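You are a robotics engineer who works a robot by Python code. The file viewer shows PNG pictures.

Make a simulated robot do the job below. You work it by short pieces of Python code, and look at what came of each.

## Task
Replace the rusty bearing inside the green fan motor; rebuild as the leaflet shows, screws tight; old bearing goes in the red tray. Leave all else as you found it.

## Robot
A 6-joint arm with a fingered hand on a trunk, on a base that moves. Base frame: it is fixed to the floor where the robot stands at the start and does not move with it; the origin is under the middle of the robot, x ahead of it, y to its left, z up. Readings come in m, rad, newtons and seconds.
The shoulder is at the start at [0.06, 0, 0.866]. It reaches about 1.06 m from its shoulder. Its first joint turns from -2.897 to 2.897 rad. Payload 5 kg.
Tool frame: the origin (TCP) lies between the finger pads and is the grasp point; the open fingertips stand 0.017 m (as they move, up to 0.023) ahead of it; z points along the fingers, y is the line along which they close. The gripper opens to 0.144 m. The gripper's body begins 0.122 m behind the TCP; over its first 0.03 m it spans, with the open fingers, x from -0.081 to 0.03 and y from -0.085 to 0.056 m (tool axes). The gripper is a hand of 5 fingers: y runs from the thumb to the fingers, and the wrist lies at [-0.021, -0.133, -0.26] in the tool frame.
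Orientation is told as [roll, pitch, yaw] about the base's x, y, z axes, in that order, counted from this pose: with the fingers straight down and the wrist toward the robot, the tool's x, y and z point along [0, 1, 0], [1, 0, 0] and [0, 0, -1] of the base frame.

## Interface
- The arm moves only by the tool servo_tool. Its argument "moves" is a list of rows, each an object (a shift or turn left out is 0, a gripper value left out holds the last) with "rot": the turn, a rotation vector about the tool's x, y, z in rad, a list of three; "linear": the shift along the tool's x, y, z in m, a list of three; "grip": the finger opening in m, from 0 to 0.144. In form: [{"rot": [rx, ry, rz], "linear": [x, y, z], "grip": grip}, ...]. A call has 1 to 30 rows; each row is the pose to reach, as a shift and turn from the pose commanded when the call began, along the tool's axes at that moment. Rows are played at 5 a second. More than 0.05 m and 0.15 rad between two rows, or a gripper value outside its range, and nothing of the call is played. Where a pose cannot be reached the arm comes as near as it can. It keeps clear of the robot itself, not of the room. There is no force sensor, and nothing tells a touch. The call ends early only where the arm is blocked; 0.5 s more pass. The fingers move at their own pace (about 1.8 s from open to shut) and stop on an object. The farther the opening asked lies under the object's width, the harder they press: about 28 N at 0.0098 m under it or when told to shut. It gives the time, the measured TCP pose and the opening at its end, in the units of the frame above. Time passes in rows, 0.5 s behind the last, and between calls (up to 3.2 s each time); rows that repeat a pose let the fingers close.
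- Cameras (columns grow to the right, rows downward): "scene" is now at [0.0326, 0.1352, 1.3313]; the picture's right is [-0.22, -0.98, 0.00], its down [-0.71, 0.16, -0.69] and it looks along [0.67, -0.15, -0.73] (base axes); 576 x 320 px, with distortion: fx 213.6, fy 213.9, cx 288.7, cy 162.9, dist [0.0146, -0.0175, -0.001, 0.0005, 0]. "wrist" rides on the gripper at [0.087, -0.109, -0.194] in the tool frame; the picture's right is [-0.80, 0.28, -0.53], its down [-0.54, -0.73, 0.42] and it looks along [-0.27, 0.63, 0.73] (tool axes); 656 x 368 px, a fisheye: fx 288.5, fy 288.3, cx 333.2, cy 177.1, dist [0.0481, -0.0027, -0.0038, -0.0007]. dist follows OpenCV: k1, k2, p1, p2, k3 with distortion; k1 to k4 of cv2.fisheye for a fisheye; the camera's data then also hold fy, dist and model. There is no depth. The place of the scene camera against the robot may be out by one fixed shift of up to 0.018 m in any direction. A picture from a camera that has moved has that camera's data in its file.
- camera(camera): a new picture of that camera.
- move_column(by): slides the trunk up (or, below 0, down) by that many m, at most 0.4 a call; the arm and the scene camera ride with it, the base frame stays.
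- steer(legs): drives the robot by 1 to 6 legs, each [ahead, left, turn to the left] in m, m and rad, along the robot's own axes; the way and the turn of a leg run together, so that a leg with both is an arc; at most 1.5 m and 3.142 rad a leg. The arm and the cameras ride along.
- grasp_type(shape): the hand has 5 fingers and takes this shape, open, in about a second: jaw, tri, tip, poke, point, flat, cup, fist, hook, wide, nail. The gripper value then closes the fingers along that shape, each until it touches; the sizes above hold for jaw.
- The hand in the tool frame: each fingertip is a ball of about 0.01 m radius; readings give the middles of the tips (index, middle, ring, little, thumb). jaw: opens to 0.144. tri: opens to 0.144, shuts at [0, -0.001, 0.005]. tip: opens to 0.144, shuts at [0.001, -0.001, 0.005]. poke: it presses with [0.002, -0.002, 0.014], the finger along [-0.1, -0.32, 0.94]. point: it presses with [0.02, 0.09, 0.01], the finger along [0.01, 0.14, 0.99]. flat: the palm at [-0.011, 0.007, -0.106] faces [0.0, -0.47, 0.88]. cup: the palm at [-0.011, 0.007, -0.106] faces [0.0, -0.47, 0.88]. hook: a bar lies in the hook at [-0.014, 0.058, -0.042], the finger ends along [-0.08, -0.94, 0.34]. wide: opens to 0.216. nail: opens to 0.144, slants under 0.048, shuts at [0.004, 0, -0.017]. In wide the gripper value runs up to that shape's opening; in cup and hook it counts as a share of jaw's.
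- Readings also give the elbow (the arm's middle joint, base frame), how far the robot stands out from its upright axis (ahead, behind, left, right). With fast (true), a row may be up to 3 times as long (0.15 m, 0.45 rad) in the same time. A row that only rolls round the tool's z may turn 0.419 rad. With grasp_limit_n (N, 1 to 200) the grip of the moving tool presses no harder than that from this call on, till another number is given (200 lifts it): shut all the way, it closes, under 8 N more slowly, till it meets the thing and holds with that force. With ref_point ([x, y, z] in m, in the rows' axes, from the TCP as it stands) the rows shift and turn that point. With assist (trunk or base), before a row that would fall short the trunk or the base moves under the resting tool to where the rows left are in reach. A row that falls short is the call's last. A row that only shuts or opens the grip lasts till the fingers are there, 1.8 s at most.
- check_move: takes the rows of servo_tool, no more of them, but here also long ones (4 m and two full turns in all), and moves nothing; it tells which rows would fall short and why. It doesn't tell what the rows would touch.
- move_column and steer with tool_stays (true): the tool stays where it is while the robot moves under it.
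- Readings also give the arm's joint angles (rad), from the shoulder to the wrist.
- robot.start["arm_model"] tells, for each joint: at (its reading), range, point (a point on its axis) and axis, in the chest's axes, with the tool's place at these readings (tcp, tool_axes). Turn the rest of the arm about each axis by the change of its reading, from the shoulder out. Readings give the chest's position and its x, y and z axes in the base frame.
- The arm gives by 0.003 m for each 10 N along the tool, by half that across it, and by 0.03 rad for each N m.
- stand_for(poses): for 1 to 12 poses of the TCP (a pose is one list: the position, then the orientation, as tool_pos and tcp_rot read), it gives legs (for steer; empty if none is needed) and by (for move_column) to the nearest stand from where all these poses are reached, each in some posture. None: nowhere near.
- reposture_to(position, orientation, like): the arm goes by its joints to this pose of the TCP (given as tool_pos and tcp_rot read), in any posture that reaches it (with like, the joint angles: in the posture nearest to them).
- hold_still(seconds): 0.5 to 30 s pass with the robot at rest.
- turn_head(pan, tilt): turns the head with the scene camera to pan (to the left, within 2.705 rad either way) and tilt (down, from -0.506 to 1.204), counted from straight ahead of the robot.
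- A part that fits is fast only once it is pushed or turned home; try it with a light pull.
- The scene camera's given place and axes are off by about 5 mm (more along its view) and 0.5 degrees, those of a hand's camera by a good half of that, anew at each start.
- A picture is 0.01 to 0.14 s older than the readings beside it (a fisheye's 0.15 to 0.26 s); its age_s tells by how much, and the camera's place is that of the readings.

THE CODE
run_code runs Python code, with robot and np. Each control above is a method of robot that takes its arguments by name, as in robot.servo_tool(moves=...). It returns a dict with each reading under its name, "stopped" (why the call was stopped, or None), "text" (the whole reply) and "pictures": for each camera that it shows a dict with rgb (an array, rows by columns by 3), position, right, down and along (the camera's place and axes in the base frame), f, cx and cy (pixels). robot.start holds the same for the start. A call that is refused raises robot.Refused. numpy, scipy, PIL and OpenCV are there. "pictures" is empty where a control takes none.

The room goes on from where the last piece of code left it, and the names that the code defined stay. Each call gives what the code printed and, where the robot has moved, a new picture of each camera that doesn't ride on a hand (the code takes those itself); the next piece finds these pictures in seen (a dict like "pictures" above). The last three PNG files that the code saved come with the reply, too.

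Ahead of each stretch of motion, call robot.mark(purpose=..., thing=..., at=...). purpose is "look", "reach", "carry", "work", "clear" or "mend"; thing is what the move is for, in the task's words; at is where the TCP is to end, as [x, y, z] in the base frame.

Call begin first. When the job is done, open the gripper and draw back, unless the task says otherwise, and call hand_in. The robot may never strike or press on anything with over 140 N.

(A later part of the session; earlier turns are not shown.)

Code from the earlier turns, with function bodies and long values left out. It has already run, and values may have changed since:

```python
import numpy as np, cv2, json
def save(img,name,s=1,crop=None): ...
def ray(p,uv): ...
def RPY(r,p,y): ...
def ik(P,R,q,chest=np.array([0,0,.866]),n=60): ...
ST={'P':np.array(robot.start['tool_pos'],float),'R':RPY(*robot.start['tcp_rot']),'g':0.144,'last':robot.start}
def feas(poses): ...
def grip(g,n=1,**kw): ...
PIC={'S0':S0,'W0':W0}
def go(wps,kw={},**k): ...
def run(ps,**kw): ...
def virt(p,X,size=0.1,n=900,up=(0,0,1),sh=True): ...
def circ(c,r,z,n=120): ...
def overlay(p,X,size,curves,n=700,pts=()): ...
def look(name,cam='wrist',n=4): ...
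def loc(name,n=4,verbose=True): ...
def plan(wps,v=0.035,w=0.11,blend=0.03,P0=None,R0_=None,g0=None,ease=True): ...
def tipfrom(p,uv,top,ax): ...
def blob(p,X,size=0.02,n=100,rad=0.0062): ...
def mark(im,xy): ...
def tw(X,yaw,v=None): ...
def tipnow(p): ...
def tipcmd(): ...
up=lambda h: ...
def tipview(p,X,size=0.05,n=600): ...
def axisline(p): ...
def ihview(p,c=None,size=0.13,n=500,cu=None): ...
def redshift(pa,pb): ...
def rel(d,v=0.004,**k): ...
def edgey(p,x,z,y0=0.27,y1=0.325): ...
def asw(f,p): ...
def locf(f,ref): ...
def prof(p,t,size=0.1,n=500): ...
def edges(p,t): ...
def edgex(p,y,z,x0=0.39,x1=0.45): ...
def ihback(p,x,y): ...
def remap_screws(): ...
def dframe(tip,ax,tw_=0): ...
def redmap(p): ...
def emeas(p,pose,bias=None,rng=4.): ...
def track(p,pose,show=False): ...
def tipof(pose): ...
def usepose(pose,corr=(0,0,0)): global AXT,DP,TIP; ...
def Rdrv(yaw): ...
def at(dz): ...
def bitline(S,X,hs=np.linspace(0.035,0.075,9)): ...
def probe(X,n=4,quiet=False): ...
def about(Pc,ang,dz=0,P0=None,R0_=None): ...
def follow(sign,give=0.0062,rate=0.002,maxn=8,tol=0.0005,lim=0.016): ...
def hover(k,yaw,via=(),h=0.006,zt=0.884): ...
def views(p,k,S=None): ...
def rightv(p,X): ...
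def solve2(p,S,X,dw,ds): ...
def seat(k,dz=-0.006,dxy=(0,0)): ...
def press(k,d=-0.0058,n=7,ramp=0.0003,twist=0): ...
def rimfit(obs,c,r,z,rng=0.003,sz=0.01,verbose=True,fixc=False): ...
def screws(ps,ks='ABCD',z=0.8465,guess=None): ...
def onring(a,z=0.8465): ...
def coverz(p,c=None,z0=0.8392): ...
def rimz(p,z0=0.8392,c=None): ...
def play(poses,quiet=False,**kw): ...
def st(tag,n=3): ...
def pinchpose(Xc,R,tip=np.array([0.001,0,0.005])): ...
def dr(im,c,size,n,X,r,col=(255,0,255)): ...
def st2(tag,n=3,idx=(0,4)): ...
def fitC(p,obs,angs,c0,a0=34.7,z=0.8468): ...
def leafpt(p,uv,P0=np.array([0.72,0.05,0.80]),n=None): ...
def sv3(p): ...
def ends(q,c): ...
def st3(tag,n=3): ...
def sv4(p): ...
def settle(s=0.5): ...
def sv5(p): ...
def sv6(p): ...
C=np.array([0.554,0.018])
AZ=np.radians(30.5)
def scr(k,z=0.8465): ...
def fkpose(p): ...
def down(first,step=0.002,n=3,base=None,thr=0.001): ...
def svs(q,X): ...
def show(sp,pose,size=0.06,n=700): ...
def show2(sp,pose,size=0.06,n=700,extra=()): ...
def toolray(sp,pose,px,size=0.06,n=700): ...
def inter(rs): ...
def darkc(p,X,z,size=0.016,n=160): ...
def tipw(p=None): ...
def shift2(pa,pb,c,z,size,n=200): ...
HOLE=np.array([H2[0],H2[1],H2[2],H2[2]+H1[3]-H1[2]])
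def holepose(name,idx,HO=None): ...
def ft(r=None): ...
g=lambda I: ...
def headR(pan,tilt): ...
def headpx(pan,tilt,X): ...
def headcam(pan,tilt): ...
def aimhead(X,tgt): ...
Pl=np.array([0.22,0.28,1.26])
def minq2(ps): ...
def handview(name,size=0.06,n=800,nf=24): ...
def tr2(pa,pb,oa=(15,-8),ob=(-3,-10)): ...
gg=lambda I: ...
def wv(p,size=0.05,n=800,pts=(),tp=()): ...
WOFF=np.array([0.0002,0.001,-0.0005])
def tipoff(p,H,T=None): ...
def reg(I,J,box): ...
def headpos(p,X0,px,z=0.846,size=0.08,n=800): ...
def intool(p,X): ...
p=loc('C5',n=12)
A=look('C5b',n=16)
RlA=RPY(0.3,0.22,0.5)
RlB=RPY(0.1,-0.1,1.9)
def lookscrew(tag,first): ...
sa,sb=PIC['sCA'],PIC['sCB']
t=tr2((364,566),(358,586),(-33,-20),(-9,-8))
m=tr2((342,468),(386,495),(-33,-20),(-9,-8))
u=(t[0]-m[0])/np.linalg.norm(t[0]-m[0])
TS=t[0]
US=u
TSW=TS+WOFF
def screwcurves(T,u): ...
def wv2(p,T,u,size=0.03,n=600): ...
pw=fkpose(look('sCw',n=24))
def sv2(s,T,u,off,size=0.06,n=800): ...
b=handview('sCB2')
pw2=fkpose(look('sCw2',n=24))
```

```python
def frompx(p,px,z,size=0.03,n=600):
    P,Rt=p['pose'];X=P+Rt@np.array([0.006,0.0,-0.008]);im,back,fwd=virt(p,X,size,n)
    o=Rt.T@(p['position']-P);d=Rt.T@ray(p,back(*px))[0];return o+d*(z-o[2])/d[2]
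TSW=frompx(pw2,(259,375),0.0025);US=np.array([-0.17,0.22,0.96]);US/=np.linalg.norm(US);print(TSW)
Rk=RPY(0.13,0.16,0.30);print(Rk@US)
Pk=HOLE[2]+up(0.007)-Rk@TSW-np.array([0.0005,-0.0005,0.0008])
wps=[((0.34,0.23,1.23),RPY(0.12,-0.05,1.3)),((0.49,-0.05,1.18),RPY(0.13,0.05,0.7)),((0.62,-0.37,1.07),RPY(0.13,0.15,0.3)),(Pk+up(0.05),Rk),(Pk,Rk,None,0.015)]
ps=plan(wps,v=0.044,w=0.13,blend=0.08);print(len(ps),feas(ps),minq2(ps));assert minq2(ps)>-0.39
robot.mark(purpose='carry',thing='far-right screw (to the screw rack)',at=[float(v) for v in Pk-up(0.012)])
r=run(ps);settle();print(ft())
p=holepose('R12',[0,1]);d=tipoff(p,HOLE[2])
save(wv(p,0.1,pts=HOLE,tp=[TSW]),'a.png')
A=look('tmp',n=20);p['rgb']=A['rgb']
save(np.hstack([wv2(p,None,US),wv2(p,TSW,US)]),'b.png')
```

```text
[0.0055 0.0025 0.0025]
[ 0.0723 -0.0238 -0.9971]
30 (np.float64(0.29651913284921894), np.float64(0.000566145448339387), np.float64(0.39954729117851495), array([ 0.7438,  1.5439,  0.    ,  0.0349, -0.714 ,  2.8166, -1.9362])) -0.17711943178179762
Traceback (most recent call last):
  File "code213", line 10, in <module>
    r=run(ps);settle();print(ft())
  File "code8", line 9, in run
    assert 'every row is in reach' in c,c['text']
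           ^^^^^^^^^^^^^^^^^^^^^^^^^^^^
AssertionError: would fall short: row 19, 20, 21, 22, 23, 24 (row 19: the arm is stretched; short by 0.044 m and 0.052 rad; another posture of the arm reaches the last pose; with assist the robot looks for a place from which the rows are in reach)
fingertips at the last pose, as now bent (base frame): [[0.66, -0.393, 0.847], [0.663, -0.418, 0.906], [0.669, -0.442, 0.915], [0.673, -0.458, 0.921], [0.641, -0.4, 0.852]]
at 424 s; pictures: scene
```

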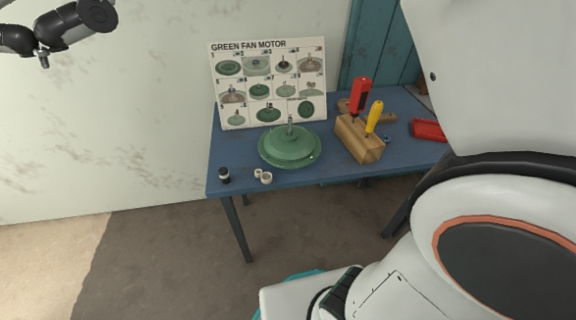

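```python
wps=[((0.34,0.23,1.23),RPY(0.12,-0.05,1.3)),((0.47,-0.05,1.17),RPY(0.05,-0.1,0.7)),((0.57,-0.33,1.06),RPY(0.0,-0.1,0.3)),((0.635,-0.385,0.92),RPY(0.08,0.08,0.3)),(Pk+up(0.025),Rk,None,0.03),(Pk,Rk,None,0.012)]
ps=plan(wps,v=0.044,w=0.13,blend=0.06);print(len(ps),feas(ps),minq2(ps));assert minq2(ps)>-0.39 and feas(ps)[0]<1e-3
print(np.round([p_[0] for p_ in ps[12:]],3))
r=run(ps);settle();print(ft())
p=holepose('R12',[0,1]);d=tipoff(p,HOLE[2])
save(wv(p,0.1,pts=HOLE,tp=[TSW]),'a.png')
A=look('tmp',n=20);p['rgb']=A['rgb']
save(np.hstack([wv2(p,None,US),wv2(p,TSW,US)]),'b.png')
```

```text
30 (np.float64(9.728405306821522e-06), np.float64(0.04033082828492424), np.float64(0.12041204819672216), array([ 0.7438,  0.8778,  0.    ,  0.6832, -0.0482,  1.7219, -1.5496])) -0.2223745047512826
[[ 0.474 -0.064  1.163]
 [ 0.488 -0.102  1.15 ]
 [ 0.502 -0.139  1.135]
 [ 0.515 -0.176  1.12 ]
 [ 0.528 -0.214  1.106]
 [ 0.542 -0.251  1.091]
 [ 0.555 -0.288  1.076]
 [ 0.57  -0.319  1.055]
 [ 0.585 -0.342  1.027]
 [ 0.602 -0.357  0.991]
 [ 0.619 -0.371  0.955]
 [ 0.632 -0.382  0.924]
 [ 0.642 -0.391  0.892]
 [ 0.648 -0.397  0.866]
 [ 0.65  -0.399  0.85 ]
 [ 0.65  -0.399  0.836]
 [ 0.65  -0.399  0.832]
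 [ 0.65  -0.399  0.831]]
t 431.1 pos [0.6497, -0.4006, 0.8327] rot [0.131, 0.155, 0.305] w 0.0 | err mm [-0.6 -1.8  1.6] mrad [ 2. -4.  5.] stopped None
[[5.6, 8.1, -15.8], [4.1, -10.9, -18.1]]
tip-hole mm [-1.06 -1.73  6.77] [[5.6, 8.1, -15.8], [4.1, -10.9, -18.1]]
at 432 s; pictures: scene, a.png, b.png
```

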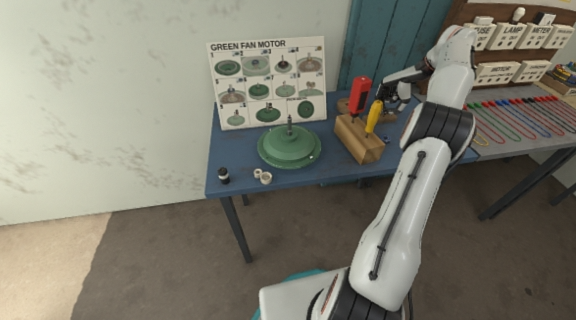

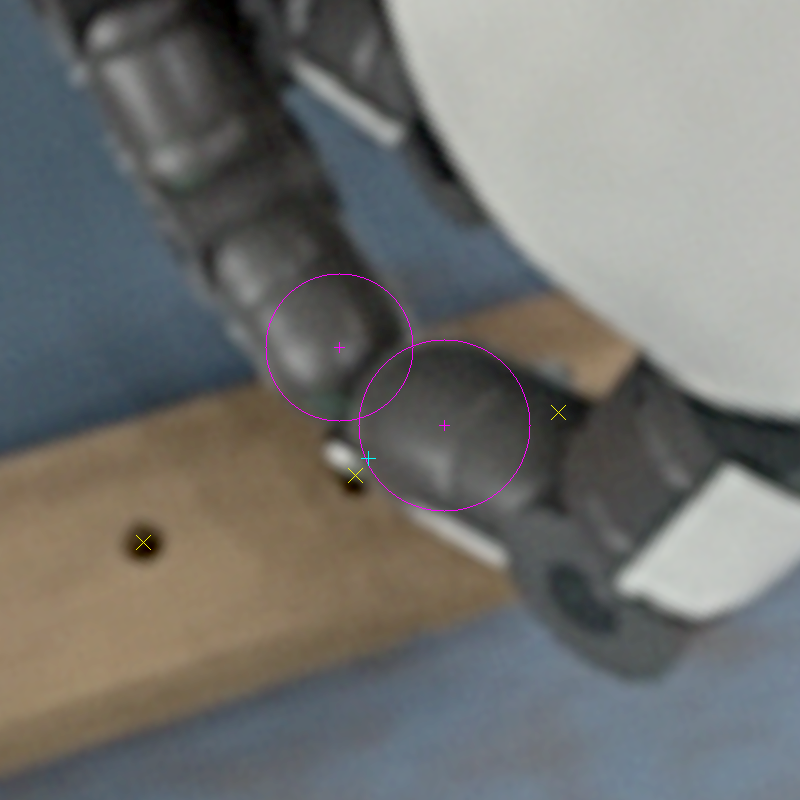

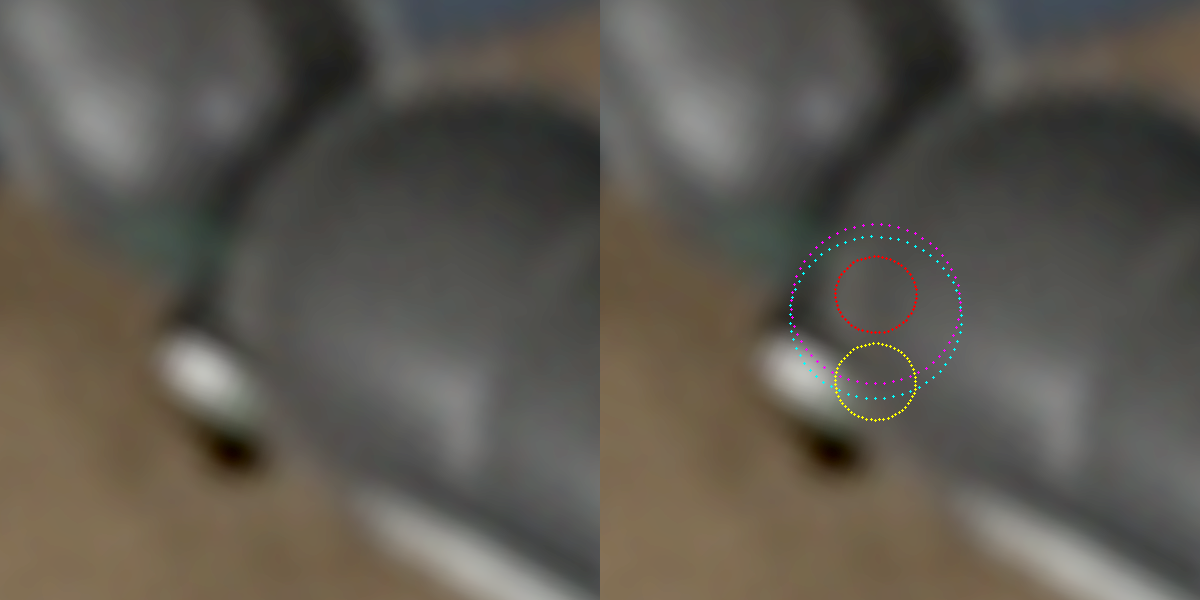

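```python
TSW=frompx(p,(258,395),0.003);print(TSW);d=tipoff(p,HOLE[2])
r=rel((-d[0],-d[1],-(d[2]-0.002)),v=0.004);settle(0.5)
p=holepose('R13',[0,1]);d=tipoff(p,HOLE[2])
def wv3(p,H,size=0.03,n=600):
    A=look('tmp',n=20);p['rgb']=A['rgb'];a=wv2(p,None,US,size,n);b=wv2(p,TSW,US,size,n)
    P,Rt=p['pose'];X=P+Rt@np.array([0.006,0.0,-0.008]);im,back,fwd=virt(p,X,size,n)
    for q in fwd(circ(H,0.00265,H[2],40)): cv2.circle(b,(int(q[0]),int(q[1])),1,(0,255,0),-1)
    return np.hstack([a,b])
save(wv3(p,HOLE[2]),'b.png')
```

```text
[0.0065 0.0027 0.003 ]
tip-hole mm [-1.29 -0.66  6.39] [[5.6, 8.1, -15.8], [4.1, -10.9, -18.1]]
t 432.4 pos [0.6519, -0.3982, 0.8279] rot [0.133, 0.155, 0.305] w 0.0 | err mm [ 0.3 -0.1  1.1] mrad [ 4. -4.  5.] stopped None
tip-hole mm [-0.53  0.87  3.21] [[5.6, 8.1, -15.8], [4.1, -10.9, -18.1]]
at 433 s; pictures: scene, b.png
```

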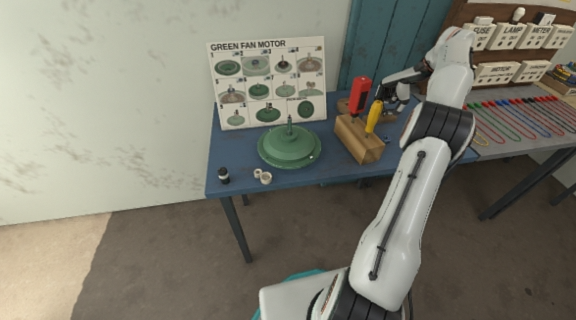

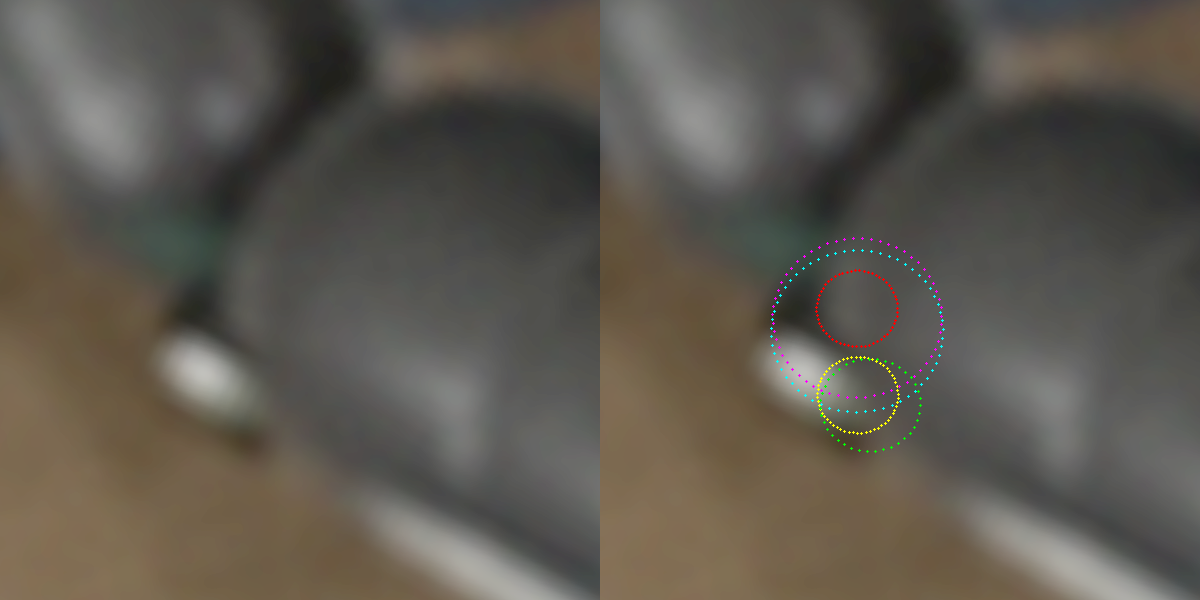

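```python
a=wv3(p,HOLE[2])
r=go([(ST['P']+np.array([0.0005,-0.0009,-0.002]),),(ST['P']+np.array([0.0005,-0.0009,-0.0055]),)],v=0.003,blend=0.0005);settle(0.5)
p=holepose('R14',[0,1]);d=tipoff(p,HOLE[2])
save(np.vstack([a,wv3(p,HOLE[2])]),'b.png')
```

```text
t 433.8 pos [0.6522, -0.4006, 0.823] rot [0.131, 0.155, 0.305] w 0.0 | err mm [ 0.1 -1.6  1.7] mrad [ 2. -4.  5.] stopped None
tip-hole mm [ 0.51  0.08 -2.08] [[5.6, 8.1, -15.8], [4.1, -10.9, -18.1]]
at 434 s; pictures: scene, b.png
```

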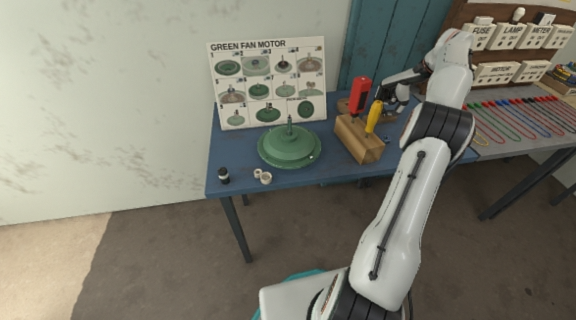

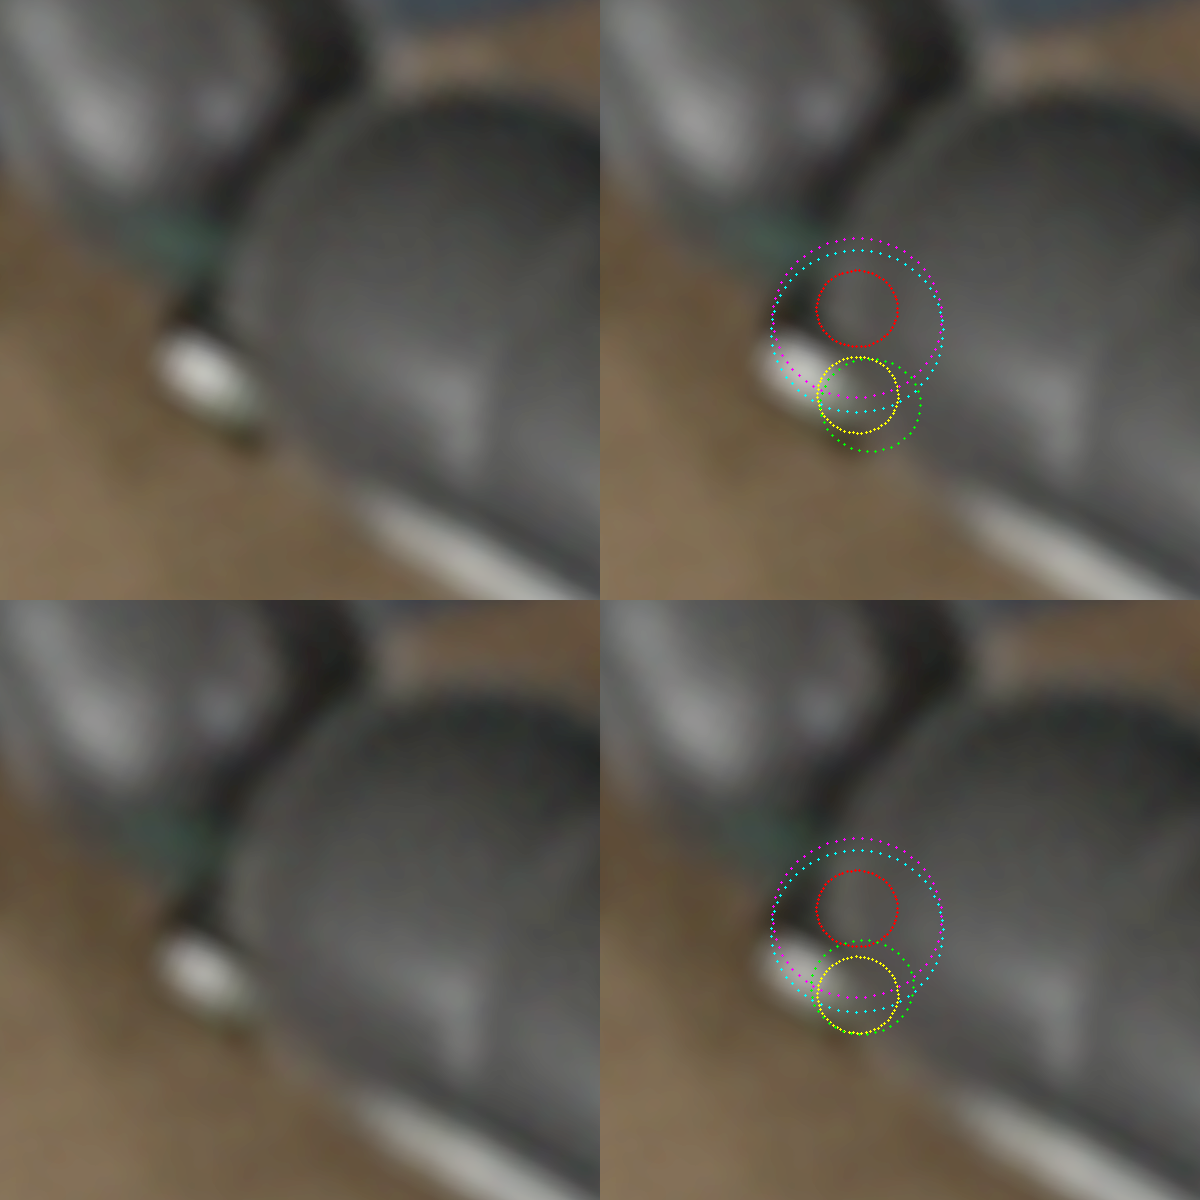

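```python
a=wv3(p,HOLE[2])
r=rel((-0.0003,0,-0.003),v=0.003);settle(0.5)
p=holepose('R15',[0,1]);d=tipoff(p,HOLE[2])
save(np.vstack([a,wv3(p,HOLE[2])]),'b.png')
```

```text
t 435.2 pos [0.6513, -0.3991, 0.8196] rot [0.133, 0.155, 0.305] w 0.0 | err mm [-0.5 -0.1  1.3] mrad [ 4. -4.  5.] stopped None
tip-hole mm [ 0.76  0.07 -5.88] [[5.6, 8.1, -15.8], [4.1, -10.9, -18.1]]
at 436 s; pictures: scene, b.png
```

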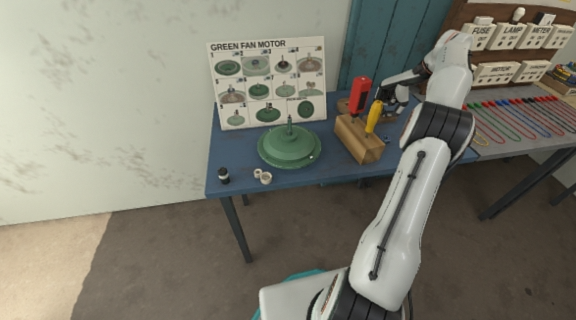

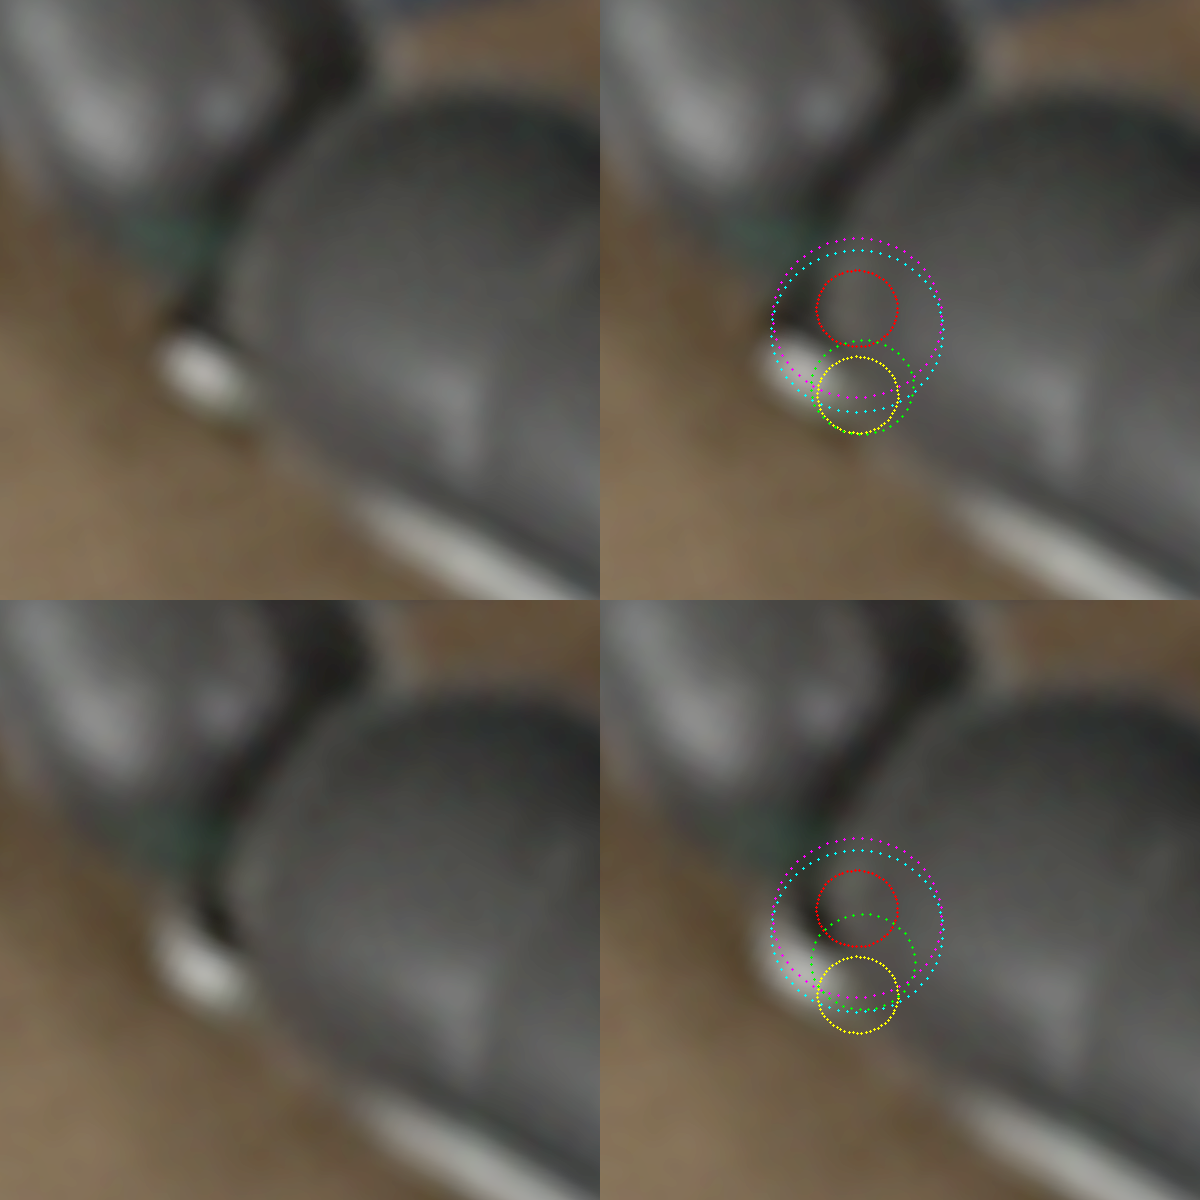

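```python
def letgo():
    robot.mark(purpose='clear',thing='screw (in the screw rack)',at=[float(v) for v in ST['P']+up(0.045)])
    ST['g']=0.0
    r=play([(ST['P'],ST['R'],0.006),(ST['P'],ST['R'],0.012),(ST['P']+up(0.001),ST['R'],0.014)]);print(ft())
letgo()
r=go([(ST['P']+up(0.015),None,0.016,0.008),(ST['P']+np.array([-0.005,0,0.05]),RPY(0.08,0.06,0.3),0.021,0.02)]);settle();print(ft())
p=holepose('R16',[0,1]);save(g(virt(p,HOLE[2],0.12,800)[0]),'a.png')
```

```text
t 437.6 pos [0.6515, -0.399, 0.8215] rot [0.131, 0.155, 0.305] w 0.013 | err mm [-0.3  0.   2.2] mrad [ 2. -4.  5.] stopped None
[[4.0, 17.6, -14.7], [2.8, -19.0, -17.5]]
t 439.2 pos [0.6461, -0.3992, 0.8707] rot [0.08, 0.065, 0.299] w 0.0192 | err mm [-0.7 -0.2  1.4] mrad [-1.  5. -1.] stopped None
[[3.4, 20.2, -15.6], [2.9, -21.9, -18.3]]
at 440 s; pictures: scene, a.png
```

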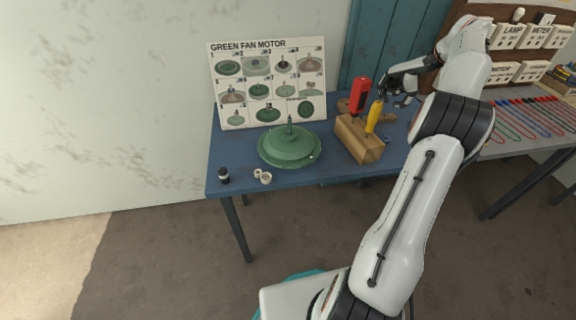

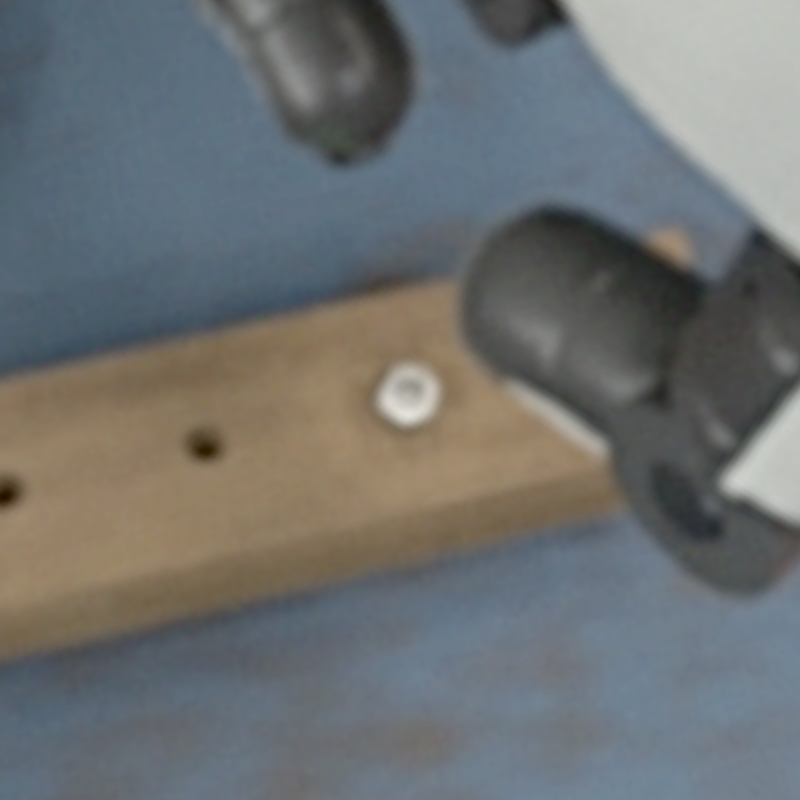

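```python
Rb=RPY(0.0,0,AZ-np.pi/2);Xs=scr('B',0.8392)+np.array([0.001,0.001,0])
NP2=np.array([0.004,0.0005,-0.004]);Pb=pinchpose(Xs,Rb,NP2)
wps=[((0.59,-0.37,1.05),RPY(0.0,-0.12,0.15),0.021),((0.50,-0.14,1.08),RPY(0,-0.05,-0.55)),(Pb+up(0.13),Rb),(Pb+up(0.03),Rb,None,0.025)]
ps=plan(wps,v=0.04,blend=0.05);print(len(ps),feas(ps),minq2(ps))
print(np.round([p_[0] for p_ in ps],3))
assert feas(ps)[0]<1e-3
robot.mark(purpose='reach',thing='near-right screw of the motor cover',at=[float(v) for v in Pb])
r=run(ps);settle();print(ft())
p=loc('B1');save(p['rgb'],'w.png',2)
save(overlay(p,scr('B'),0.08,[circ(C,0.1074,0.8392,400),circ(C,0.087,0.8392,400)],800,pts=[scr('B')]),'a.png')
```

```text
22 (np.float64(7.82001794765921e-06), np.float64(0.0652545949957609), np.float64(0.252600519780676), array([-0.2237, -0.3186,  0.    ,  2.2013, -1.0623,  1.3437,  1.1414])) -0.38315123056504363
[[ 0.64  -0.395  0.891]
 [ 0.628 -0.39   0.928]
 [ 0.617 -0.384  0.965]
 [ 0.605 -0.378  1.002]
 [ 0.593 -0.366  1.033]
 [ 0.58  -0.343  1.051]
 [ 0.566 -0.31   1.058]
 [ 0.553 -0.275  1.062]
 [ 0.539 -0.239  1.067]
 [ 0.525 -0.204  1.072]
 [ 0.512 -0.17   1.075]
 [ 0.501 -0.139  1.068]
 [ 0.492 -0.112  1.05 ]
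 [ 0.484 -0.088  1.025]
 [ 0.477 -0.065  1.   ]
 [ 0.472 -0.048  0.978]
 [ 0.469 -0.038  0.954]
 [ 0.468 -0.032  0.927]
 [ 0.468 -0.032  0.901]
 [ 0.468 -0.032  0.876]
 [ 0.468 -0.032  0.867]
 [ 0.468 -0.032  0.865]]
t 445.2 pos [0.4658, -0.0332, 0.8658] rot [0.004, -0.002, -1.039] w 0.0193 | err mm [-1.7 -1.3  0.6] mrad [ 0. -4. -1.] stopped None
[[3.4, 20.2, -15.6], [2.9, -21.9, -18.3]]
B1 7 pose [ 0.4665 -0.0319  0.8664] [ 0.0033  0.0006 -1.0381] vs cmd [-1.   0.1  1.2] [ 2.2 -2.6  0.4]
at 446 s; pictures: scene, w.png, a.png
```

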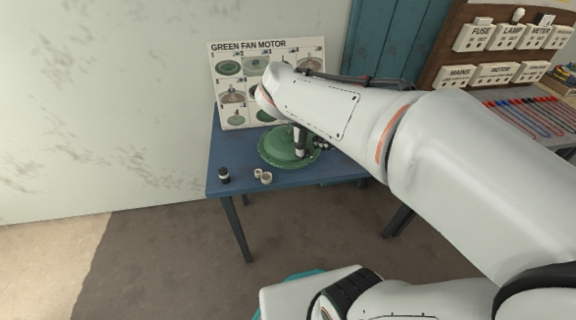

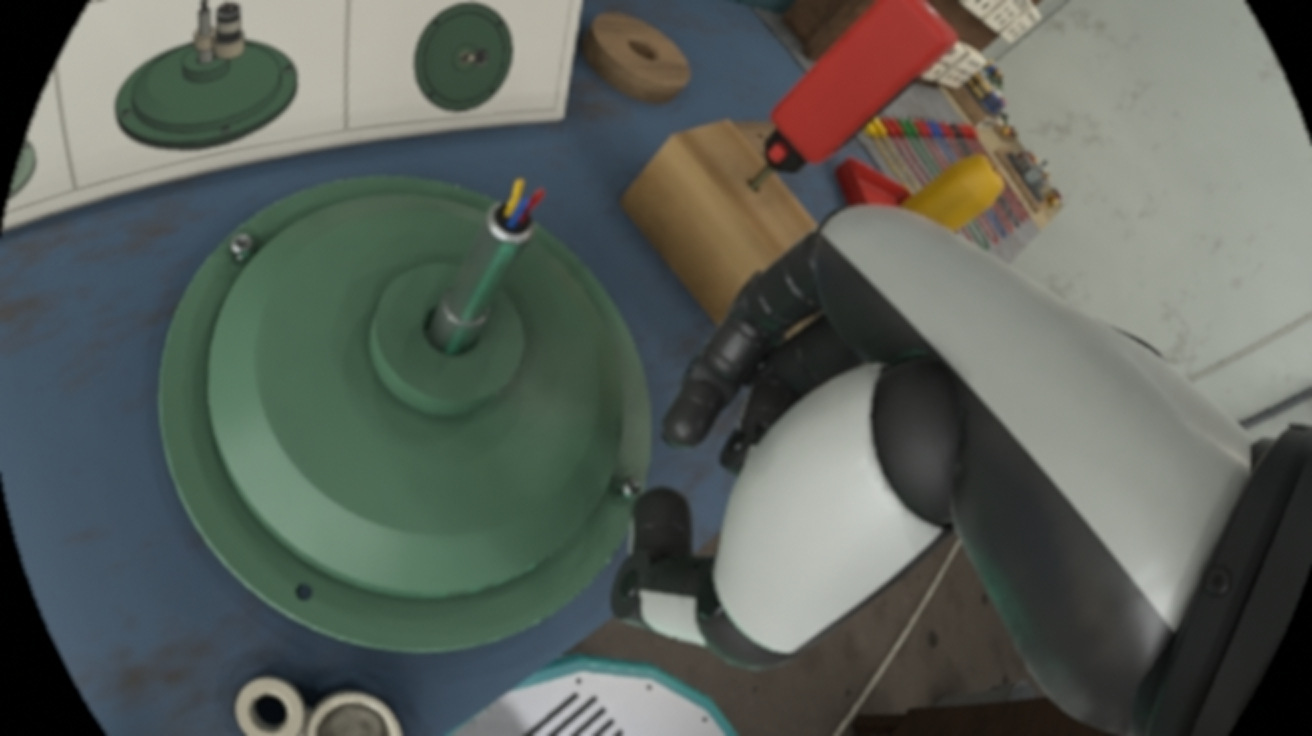

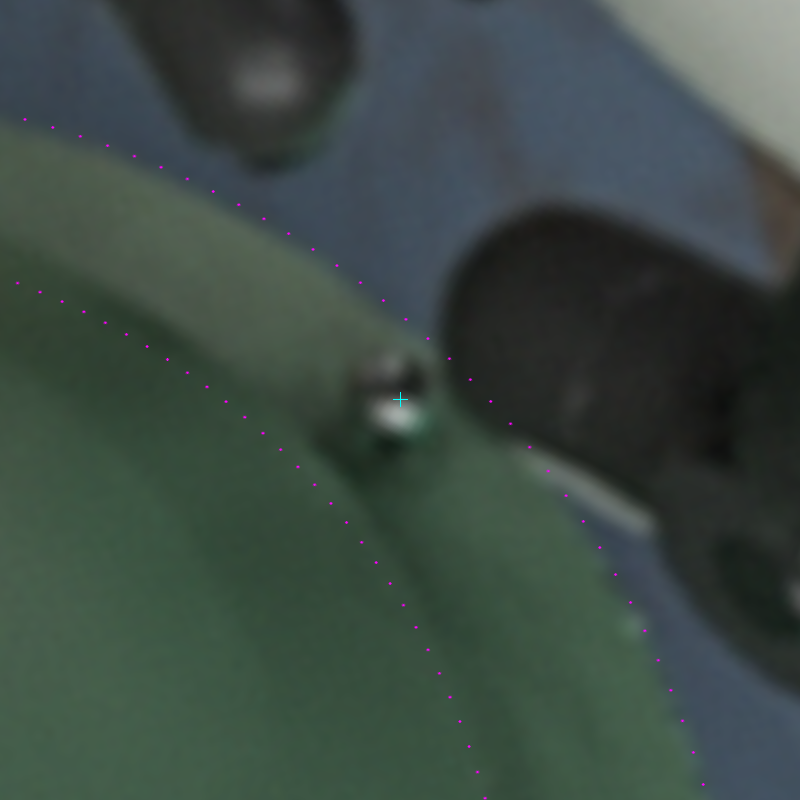

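```python
Xh,uv1=headpos(p,scr('B'),(393,392),0.8455);print(Xh,intool(p,Xh)*1000);X0=Xh.copy()
want=np.array([0.0042,0.0,-0.004])
d=Xh-(p['pose'][0]+p['pose'][1]@want);print(d)
r=go([(ST['P']+np.r_[d[:2],d[2]+0.008],None,None,0.009),(ST['P']+d,None,None,0.005)],blend=0.003);settle()
p=loc('B2');print(intool(p,X0)*1000)
save(wv(p,0.06,pts=[X0],tp=[want]),'a.png')
```

```text
[ 0.4707 -0.0329  0.8455] [ 2.9661  3.0552 20.9252]
[ 0.0006 -0.0032 -0.0249]
t 446.9 pos [0.4668, -0.0354, 0.842] rot [0.003, -0.001, -1.041] w 0.0193 | err mm [-1.3 -0.3  1.7] mrad [ 1. -3. -3.] stopped None
B2 3 pose [ 0.4681 -0.0347  0.8415] [ 0.0028  0.0014 -1.0379] vs cmd [0.  0.4 1.2] [ 2.6 -1.7  0.6]
[ 3.1057 -0.2252 -4.0154]
at 447 s; pictures: scene, a.png
```

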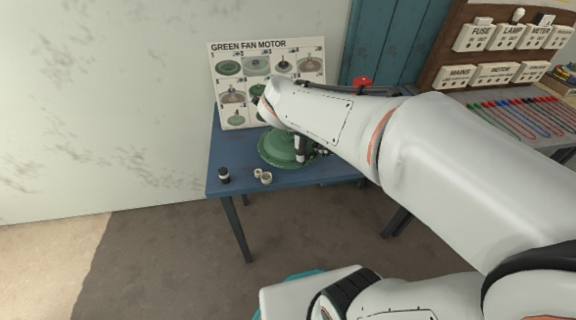

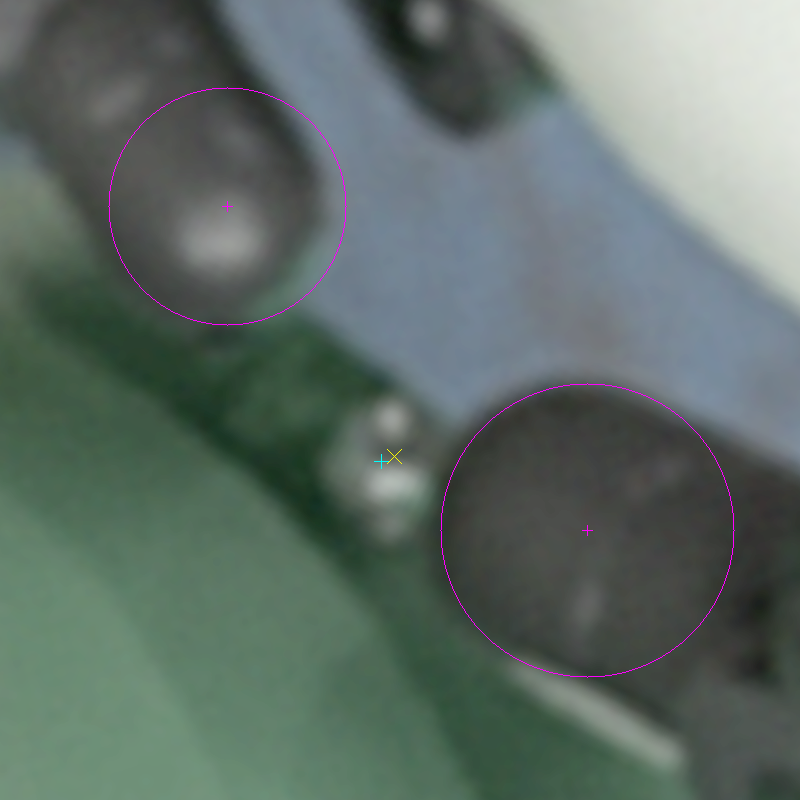

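```python
r=rel(np.r_[(ST['R']@np.array([-0.0006,0,0]))[:2],-0.0066],v=0.004);settle();print(ft())
p=loc('B3');print(intool(p,X0)*1000)
a=wv(p,0.06,pts=[X0],tp=[(0.0042,0,-0.0103)])
r=grip(0.0,grasp_limit_n=5);print(ft())
robot.mark(purpose='carry',thing='near-right screw (to the screw rack)',at=[float(v) for v in HOLE[1]+np.array([0.0,0.0,0])])
r=go([(ST['P']+up(0.012),None,None,0.004),(ST['P']+up(0.04),None,None,0.008)]);settle();print(ft())
p=loc('B5',n=12);save(np.hstack([a,wv(p,0.08,pts=[np.r_[X0[:2],0.8392]])]),'a.png')
```

```text
t 448.5 pos [0.467, -0.0356, 0.8366] rot [0.004, 0.0, -1.038] w 0.0193 | err mm [-0.6 -0.2  2.9] mrad [ 2. -3.  0.] stopped None
[[3.4, 20.2, -15.6], [2.9, -21.9, -18.3]]
B3 3 pose [ 0.4677 -0.035   0.8356] [ 0.0029  0.0015 -1.0377] vs cmd [0.2 0.4 1.9] [ 2.7 -1.8  0.7]
[ 3.6399 -0.3279 -9.9257]
t 450.5 pos [0.4667, -0.0359, 0.8358] rot [0.004, 0.0, -1.04] w 0.0029 | err mm [-0.9 -0.5  2.1] mrad [ 2. -3. -2.] stopped None
[[4.8, 9.8, -16.2], [2.5, -14.2, -18.4]]
t 452.5 pos [0.4679, -0.0366, 0.8772] rot [0.004, 0.0, -1.04] w 0.0013 | err mm [ 0.3 -1.2  3.5] mrad [ 2. -3. -2.] stopped None
[[4.8, 9.8, -16.2], [3.1, -14.3, -18.2]]
B5 10 pose [ 0.4679 -0.0364  0.8747] [ 0.003   0.0021 -1.0379] vs cmd [ 0.3 -1.   1. ] [ 3.3 -1.5  0.5]
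at 453 s; pictures: scene, a.png
```

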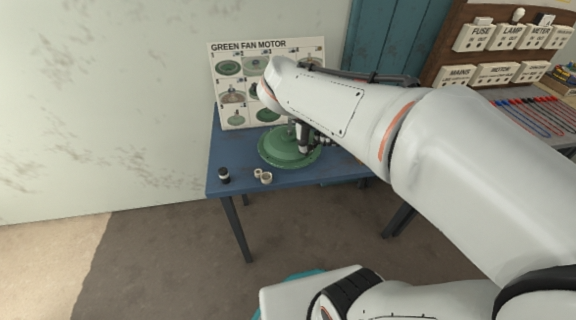

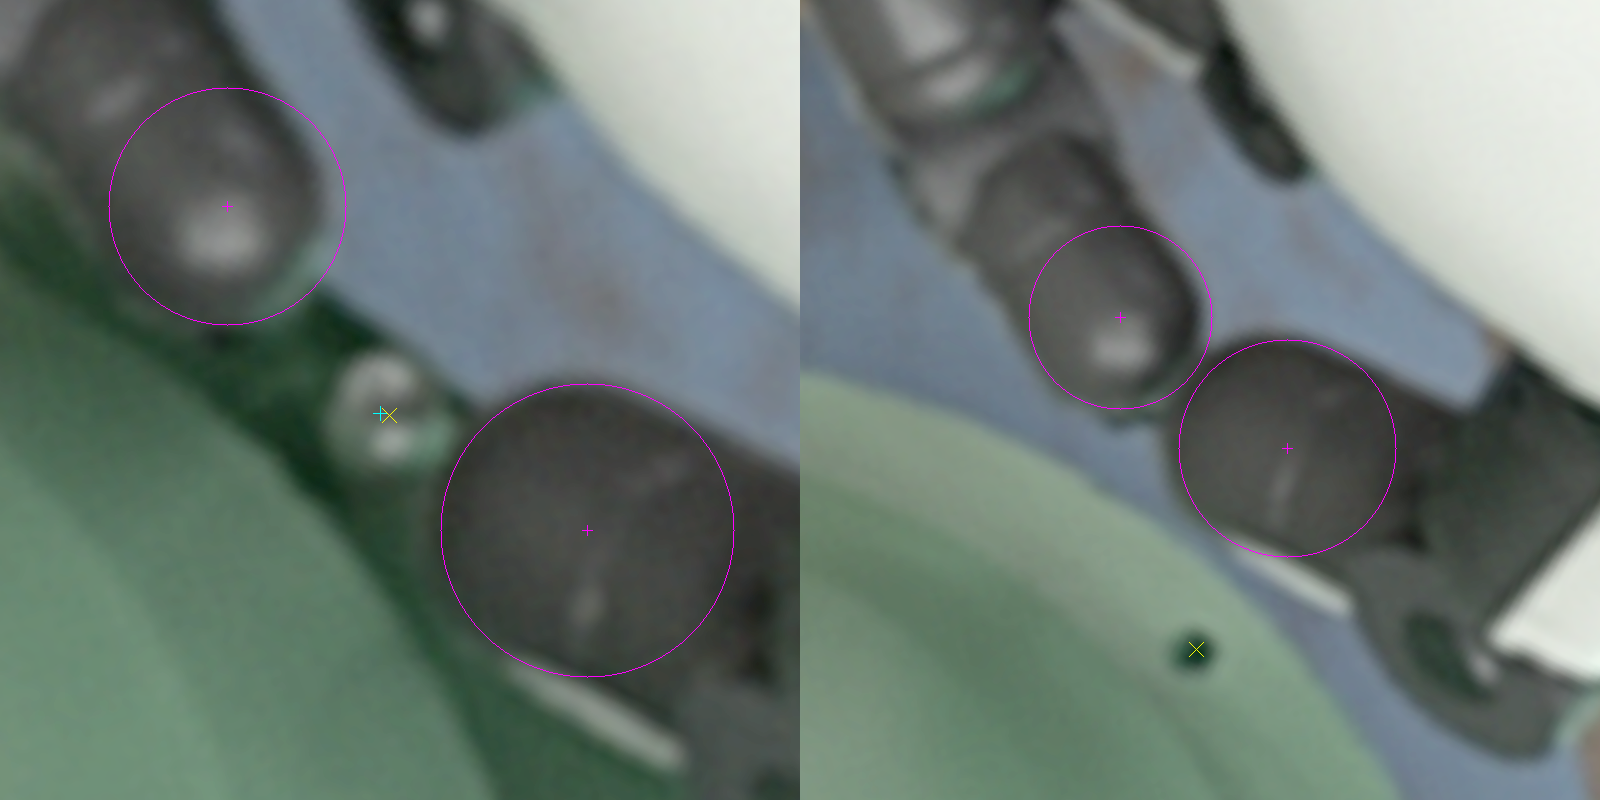

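```python
def lookscrew2(tag,first):
    wps=first+[(Pl,RlA,None,0.025)]
    ps=plan(wps,v=0.04,w=0.13,blend=0.08);print(len(ps),feas(ps),minq2(ps));assert minq2(ps)>-0.39 and feas(ps)[0]<1e-3
    robot.mark(purpose='look',thing='screw between the fingertips',at=[float(v) for v in Pl])
    r=run(ps);settle();print(ft())
    a=handview(tag+'A');fkpose(look(tag+'Aw',n=12))
    r=go([(Pl,RlB)],w=0.13);settle();print(ft())
    b=handview(tag+'B');fkpose(look(tag+'Bw',n=12));save(np.hstack([a,b]),'a.png')
lookscrew2('sB',[((0.47,-0.03,1.0),RPY(0,0,-0.6)),((0.43,0.12,1.15),RPY(0.15,0.1,0.1)),((0.33,0.25,1.24),RPY(0.3,0.2,0.45))])
```

```text
21 (np.float64(9.109526290520345e-06), np.float64(0.0689065808573291), np.float64(0.19519108014473363), array([-0.8502, -0.2879,  0.    ,  1.1054, -0.7638,  2.3041, -0.3239])) -0.4631349567776986
Traceback (most recent call last):
  File "code222", line 9, in <module>
    lookscrew2('sB',[((0.47,-0.03,1.0),RPY(0,0,-0.6)),((0.43,0.12,1.15),RPY(0.15,0.1,0.1)),((0.33,0.25,1.24),RPY(0.3,0.2,0.45))])
    ~~~~~~~~~~^^^^^^^^^^^^^^^^^^^^^^^^^^^^^^^^^^^^^^^^^^^^^^^^^^^^^^^^^^^^^^^^^^^^^^^^^^^^^^^^^^^^^^^^^^^^^^^^^^^^^^^^^^^^^^^^^^^
  File "code222", line 3, in lookscrew2
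    ps=plan(wps,v=0.04,w=0.13,blend=0.08);print(len(ps),feas(ps),minq2(ps));assert minq2(ps)>-0.39 and feas(ps)[0]<1e-3
                                                                                   ^^^^^^^^^^^^^^^^^^^^^^^^^^^^^^^^^^^^
AssertionError
at 453 s; pictures: none, as the robot has not moved
```

```python
lookscrew2('sB',[((0.475,-0.03,1.0),RPY(0,0,-0.35)),((0.47,0.12,1.13),RPY(0.15,0.12,0.4)),((0.35,0.28,1.24),RPY(0.3,0.22,0.55))])
```

```text
25 (np.float64(8.052795669676742e-06), np.float64(0.06874504163982885), np.float64(0.1959643040043813), array([-0.8502, -0.2879,  0.    ,  1.1054, -0.7638,  2.304 , -0.3239])) -0.4693855677778897
Traceback (most recent call last):
  File "code223", line 1, in <module>
    lookscrew2('sB',[((0.475,-0.03,1.0),RPY(0,0,-0.35)),((0.47,0.12,1.13),RPY(0.15,0.12,0.4)),((0.35,0.28,1.24),RPY(0.3,0.22,0.55))])
    ~~~~~~~~~~^^^^^^^^^^^^^^^^^^^^^^^^^^^^^^^^^^^^^^^^^^^^^^^^^^^^^^^^^^^^^^^^^^^^^^^^^^^^^^^^^^^^^^^^^^^^^^^^^^^^^^^^^^^^^^^^^^^^^^^
  File "code222", line 3, in lookscrew2
    ps=plan(wps,v=0.04,w=0.13,blend=0.08);print(len(ps),feas(ps),minq2(ps));assert minq2(ps)>-0.39 and feas(ps)[0]<1e-3
                                                                                   ^^^^^^^^^^^^^^^^^^^^^^^^^^^^^^^^^^^^
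AssertionError
at 453 s; pictures: none, as the robot has not moved
```

```python
def q2s(ps):
    q=np.array(ST['last']['joint angles']);o=[]
    for P,R,_ in ps: q=ik(P,R,q)[0];o.append(round(q[1],2))
    return o
for first in ([((0.475,-0.03,1.0),RPY(0,0,-0.35)),((0.47,0.12,1.13),RPY(0.15,0.12,0.4)),((0.35,0.28,1.24),RPY(0.3,0.22,0.55))],
              [((0.475,-0.035,0.93),RPY(0,0.1,-0.85)),((0.51,-0.02,1.04),RPY(0,0.2,-0.3)),((0.50,0.12,1.14),RPY(0.15,0.2,0.3)),((0.35,0.28,1.24),RPY(0.3,0.22,0.5))]):
    ps=plan(first+[(Pl,RlA,None,0.025)],v=0.04,w=0.13,blend=0.08);print(np.array(q2s(ps)));
print(np.round([p_[0] for p_ in ps[:10]],3))
```

```text
[-0.35 -0.4  -0.43 -0.46 -0.47 -0.47 -0.45 -0.42 -0.38 -0.33 -0.28 -0.23
 -0.21 -0.19 -0.17 -0.14 -0.12 -0.1  -0.12 -0.16 -0.2  -0.24 -0.27 -0.29
 -0.29]
[-0.34 -0.34 -0.33 -0.3  -0.27 -0.23 -0.2  -0.17 -0.15 -0.12 -0.09 -0.09
 -0.09 -0.1  -0.1  -0.1  -0.1  -0.13 -0.16 -0.2  -0.24 -0.27 -0.29 -0.29]
[[ 0.47  -0.035  0.894]
 [ 0.475 -0.034  0.924]
 [ 0.482 -0.032  0.953]
 [ 0.491 -0.028  0.979]
 [ 0.499 -0.023  1.006]
 [ 0.504 -0.012  1.032]
 [ 0.507  0.005  1.055]
 [ 0.507  0.028  1.074]
 [ 0.504  0.059  1.096]
 [ 0.499  0.089  1.118]]
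at 453 s; pictures: none, as the robot has not moved
```

```python
lookscrew2('sB',first)
```

```text
24 (np.float64(7.54114676011668e-06), np.float64(0.06890679656972498), np.float64(0.24721026994280682), array([-0.8502, -0.2879,  0.    ,  1.1054, -0.7638,  2.3041, -0.3239])) -0.34141578158799823
t 458.3 pos [0.219, 0.2783, 1.2609] rot [0.301, 0.22, 0.5] w 0.0004 | err mm [-1.  -1.7  0.9] mrad [ 1.  0. -0.] stopped None
[[5.1, 9.4, -15.4], [3.1, -14.3, -18.2]]
view dir [0.0961 0.9927 0.0727]
t 462.0 pos [0.2208, 0.28, 1.261] rot [0.098, -0.101, 1.899] w 0.0002 | err mm [0.8 0.  1. ] mrad [ 2. -2. -1.] stopped None
[[5.1, 9.4, -15.4], [3.1, -14.3, -18.2]]
view dir [-0.9496  0.2518  0.1866]
at 462 s; pictures: scene, a.png
```

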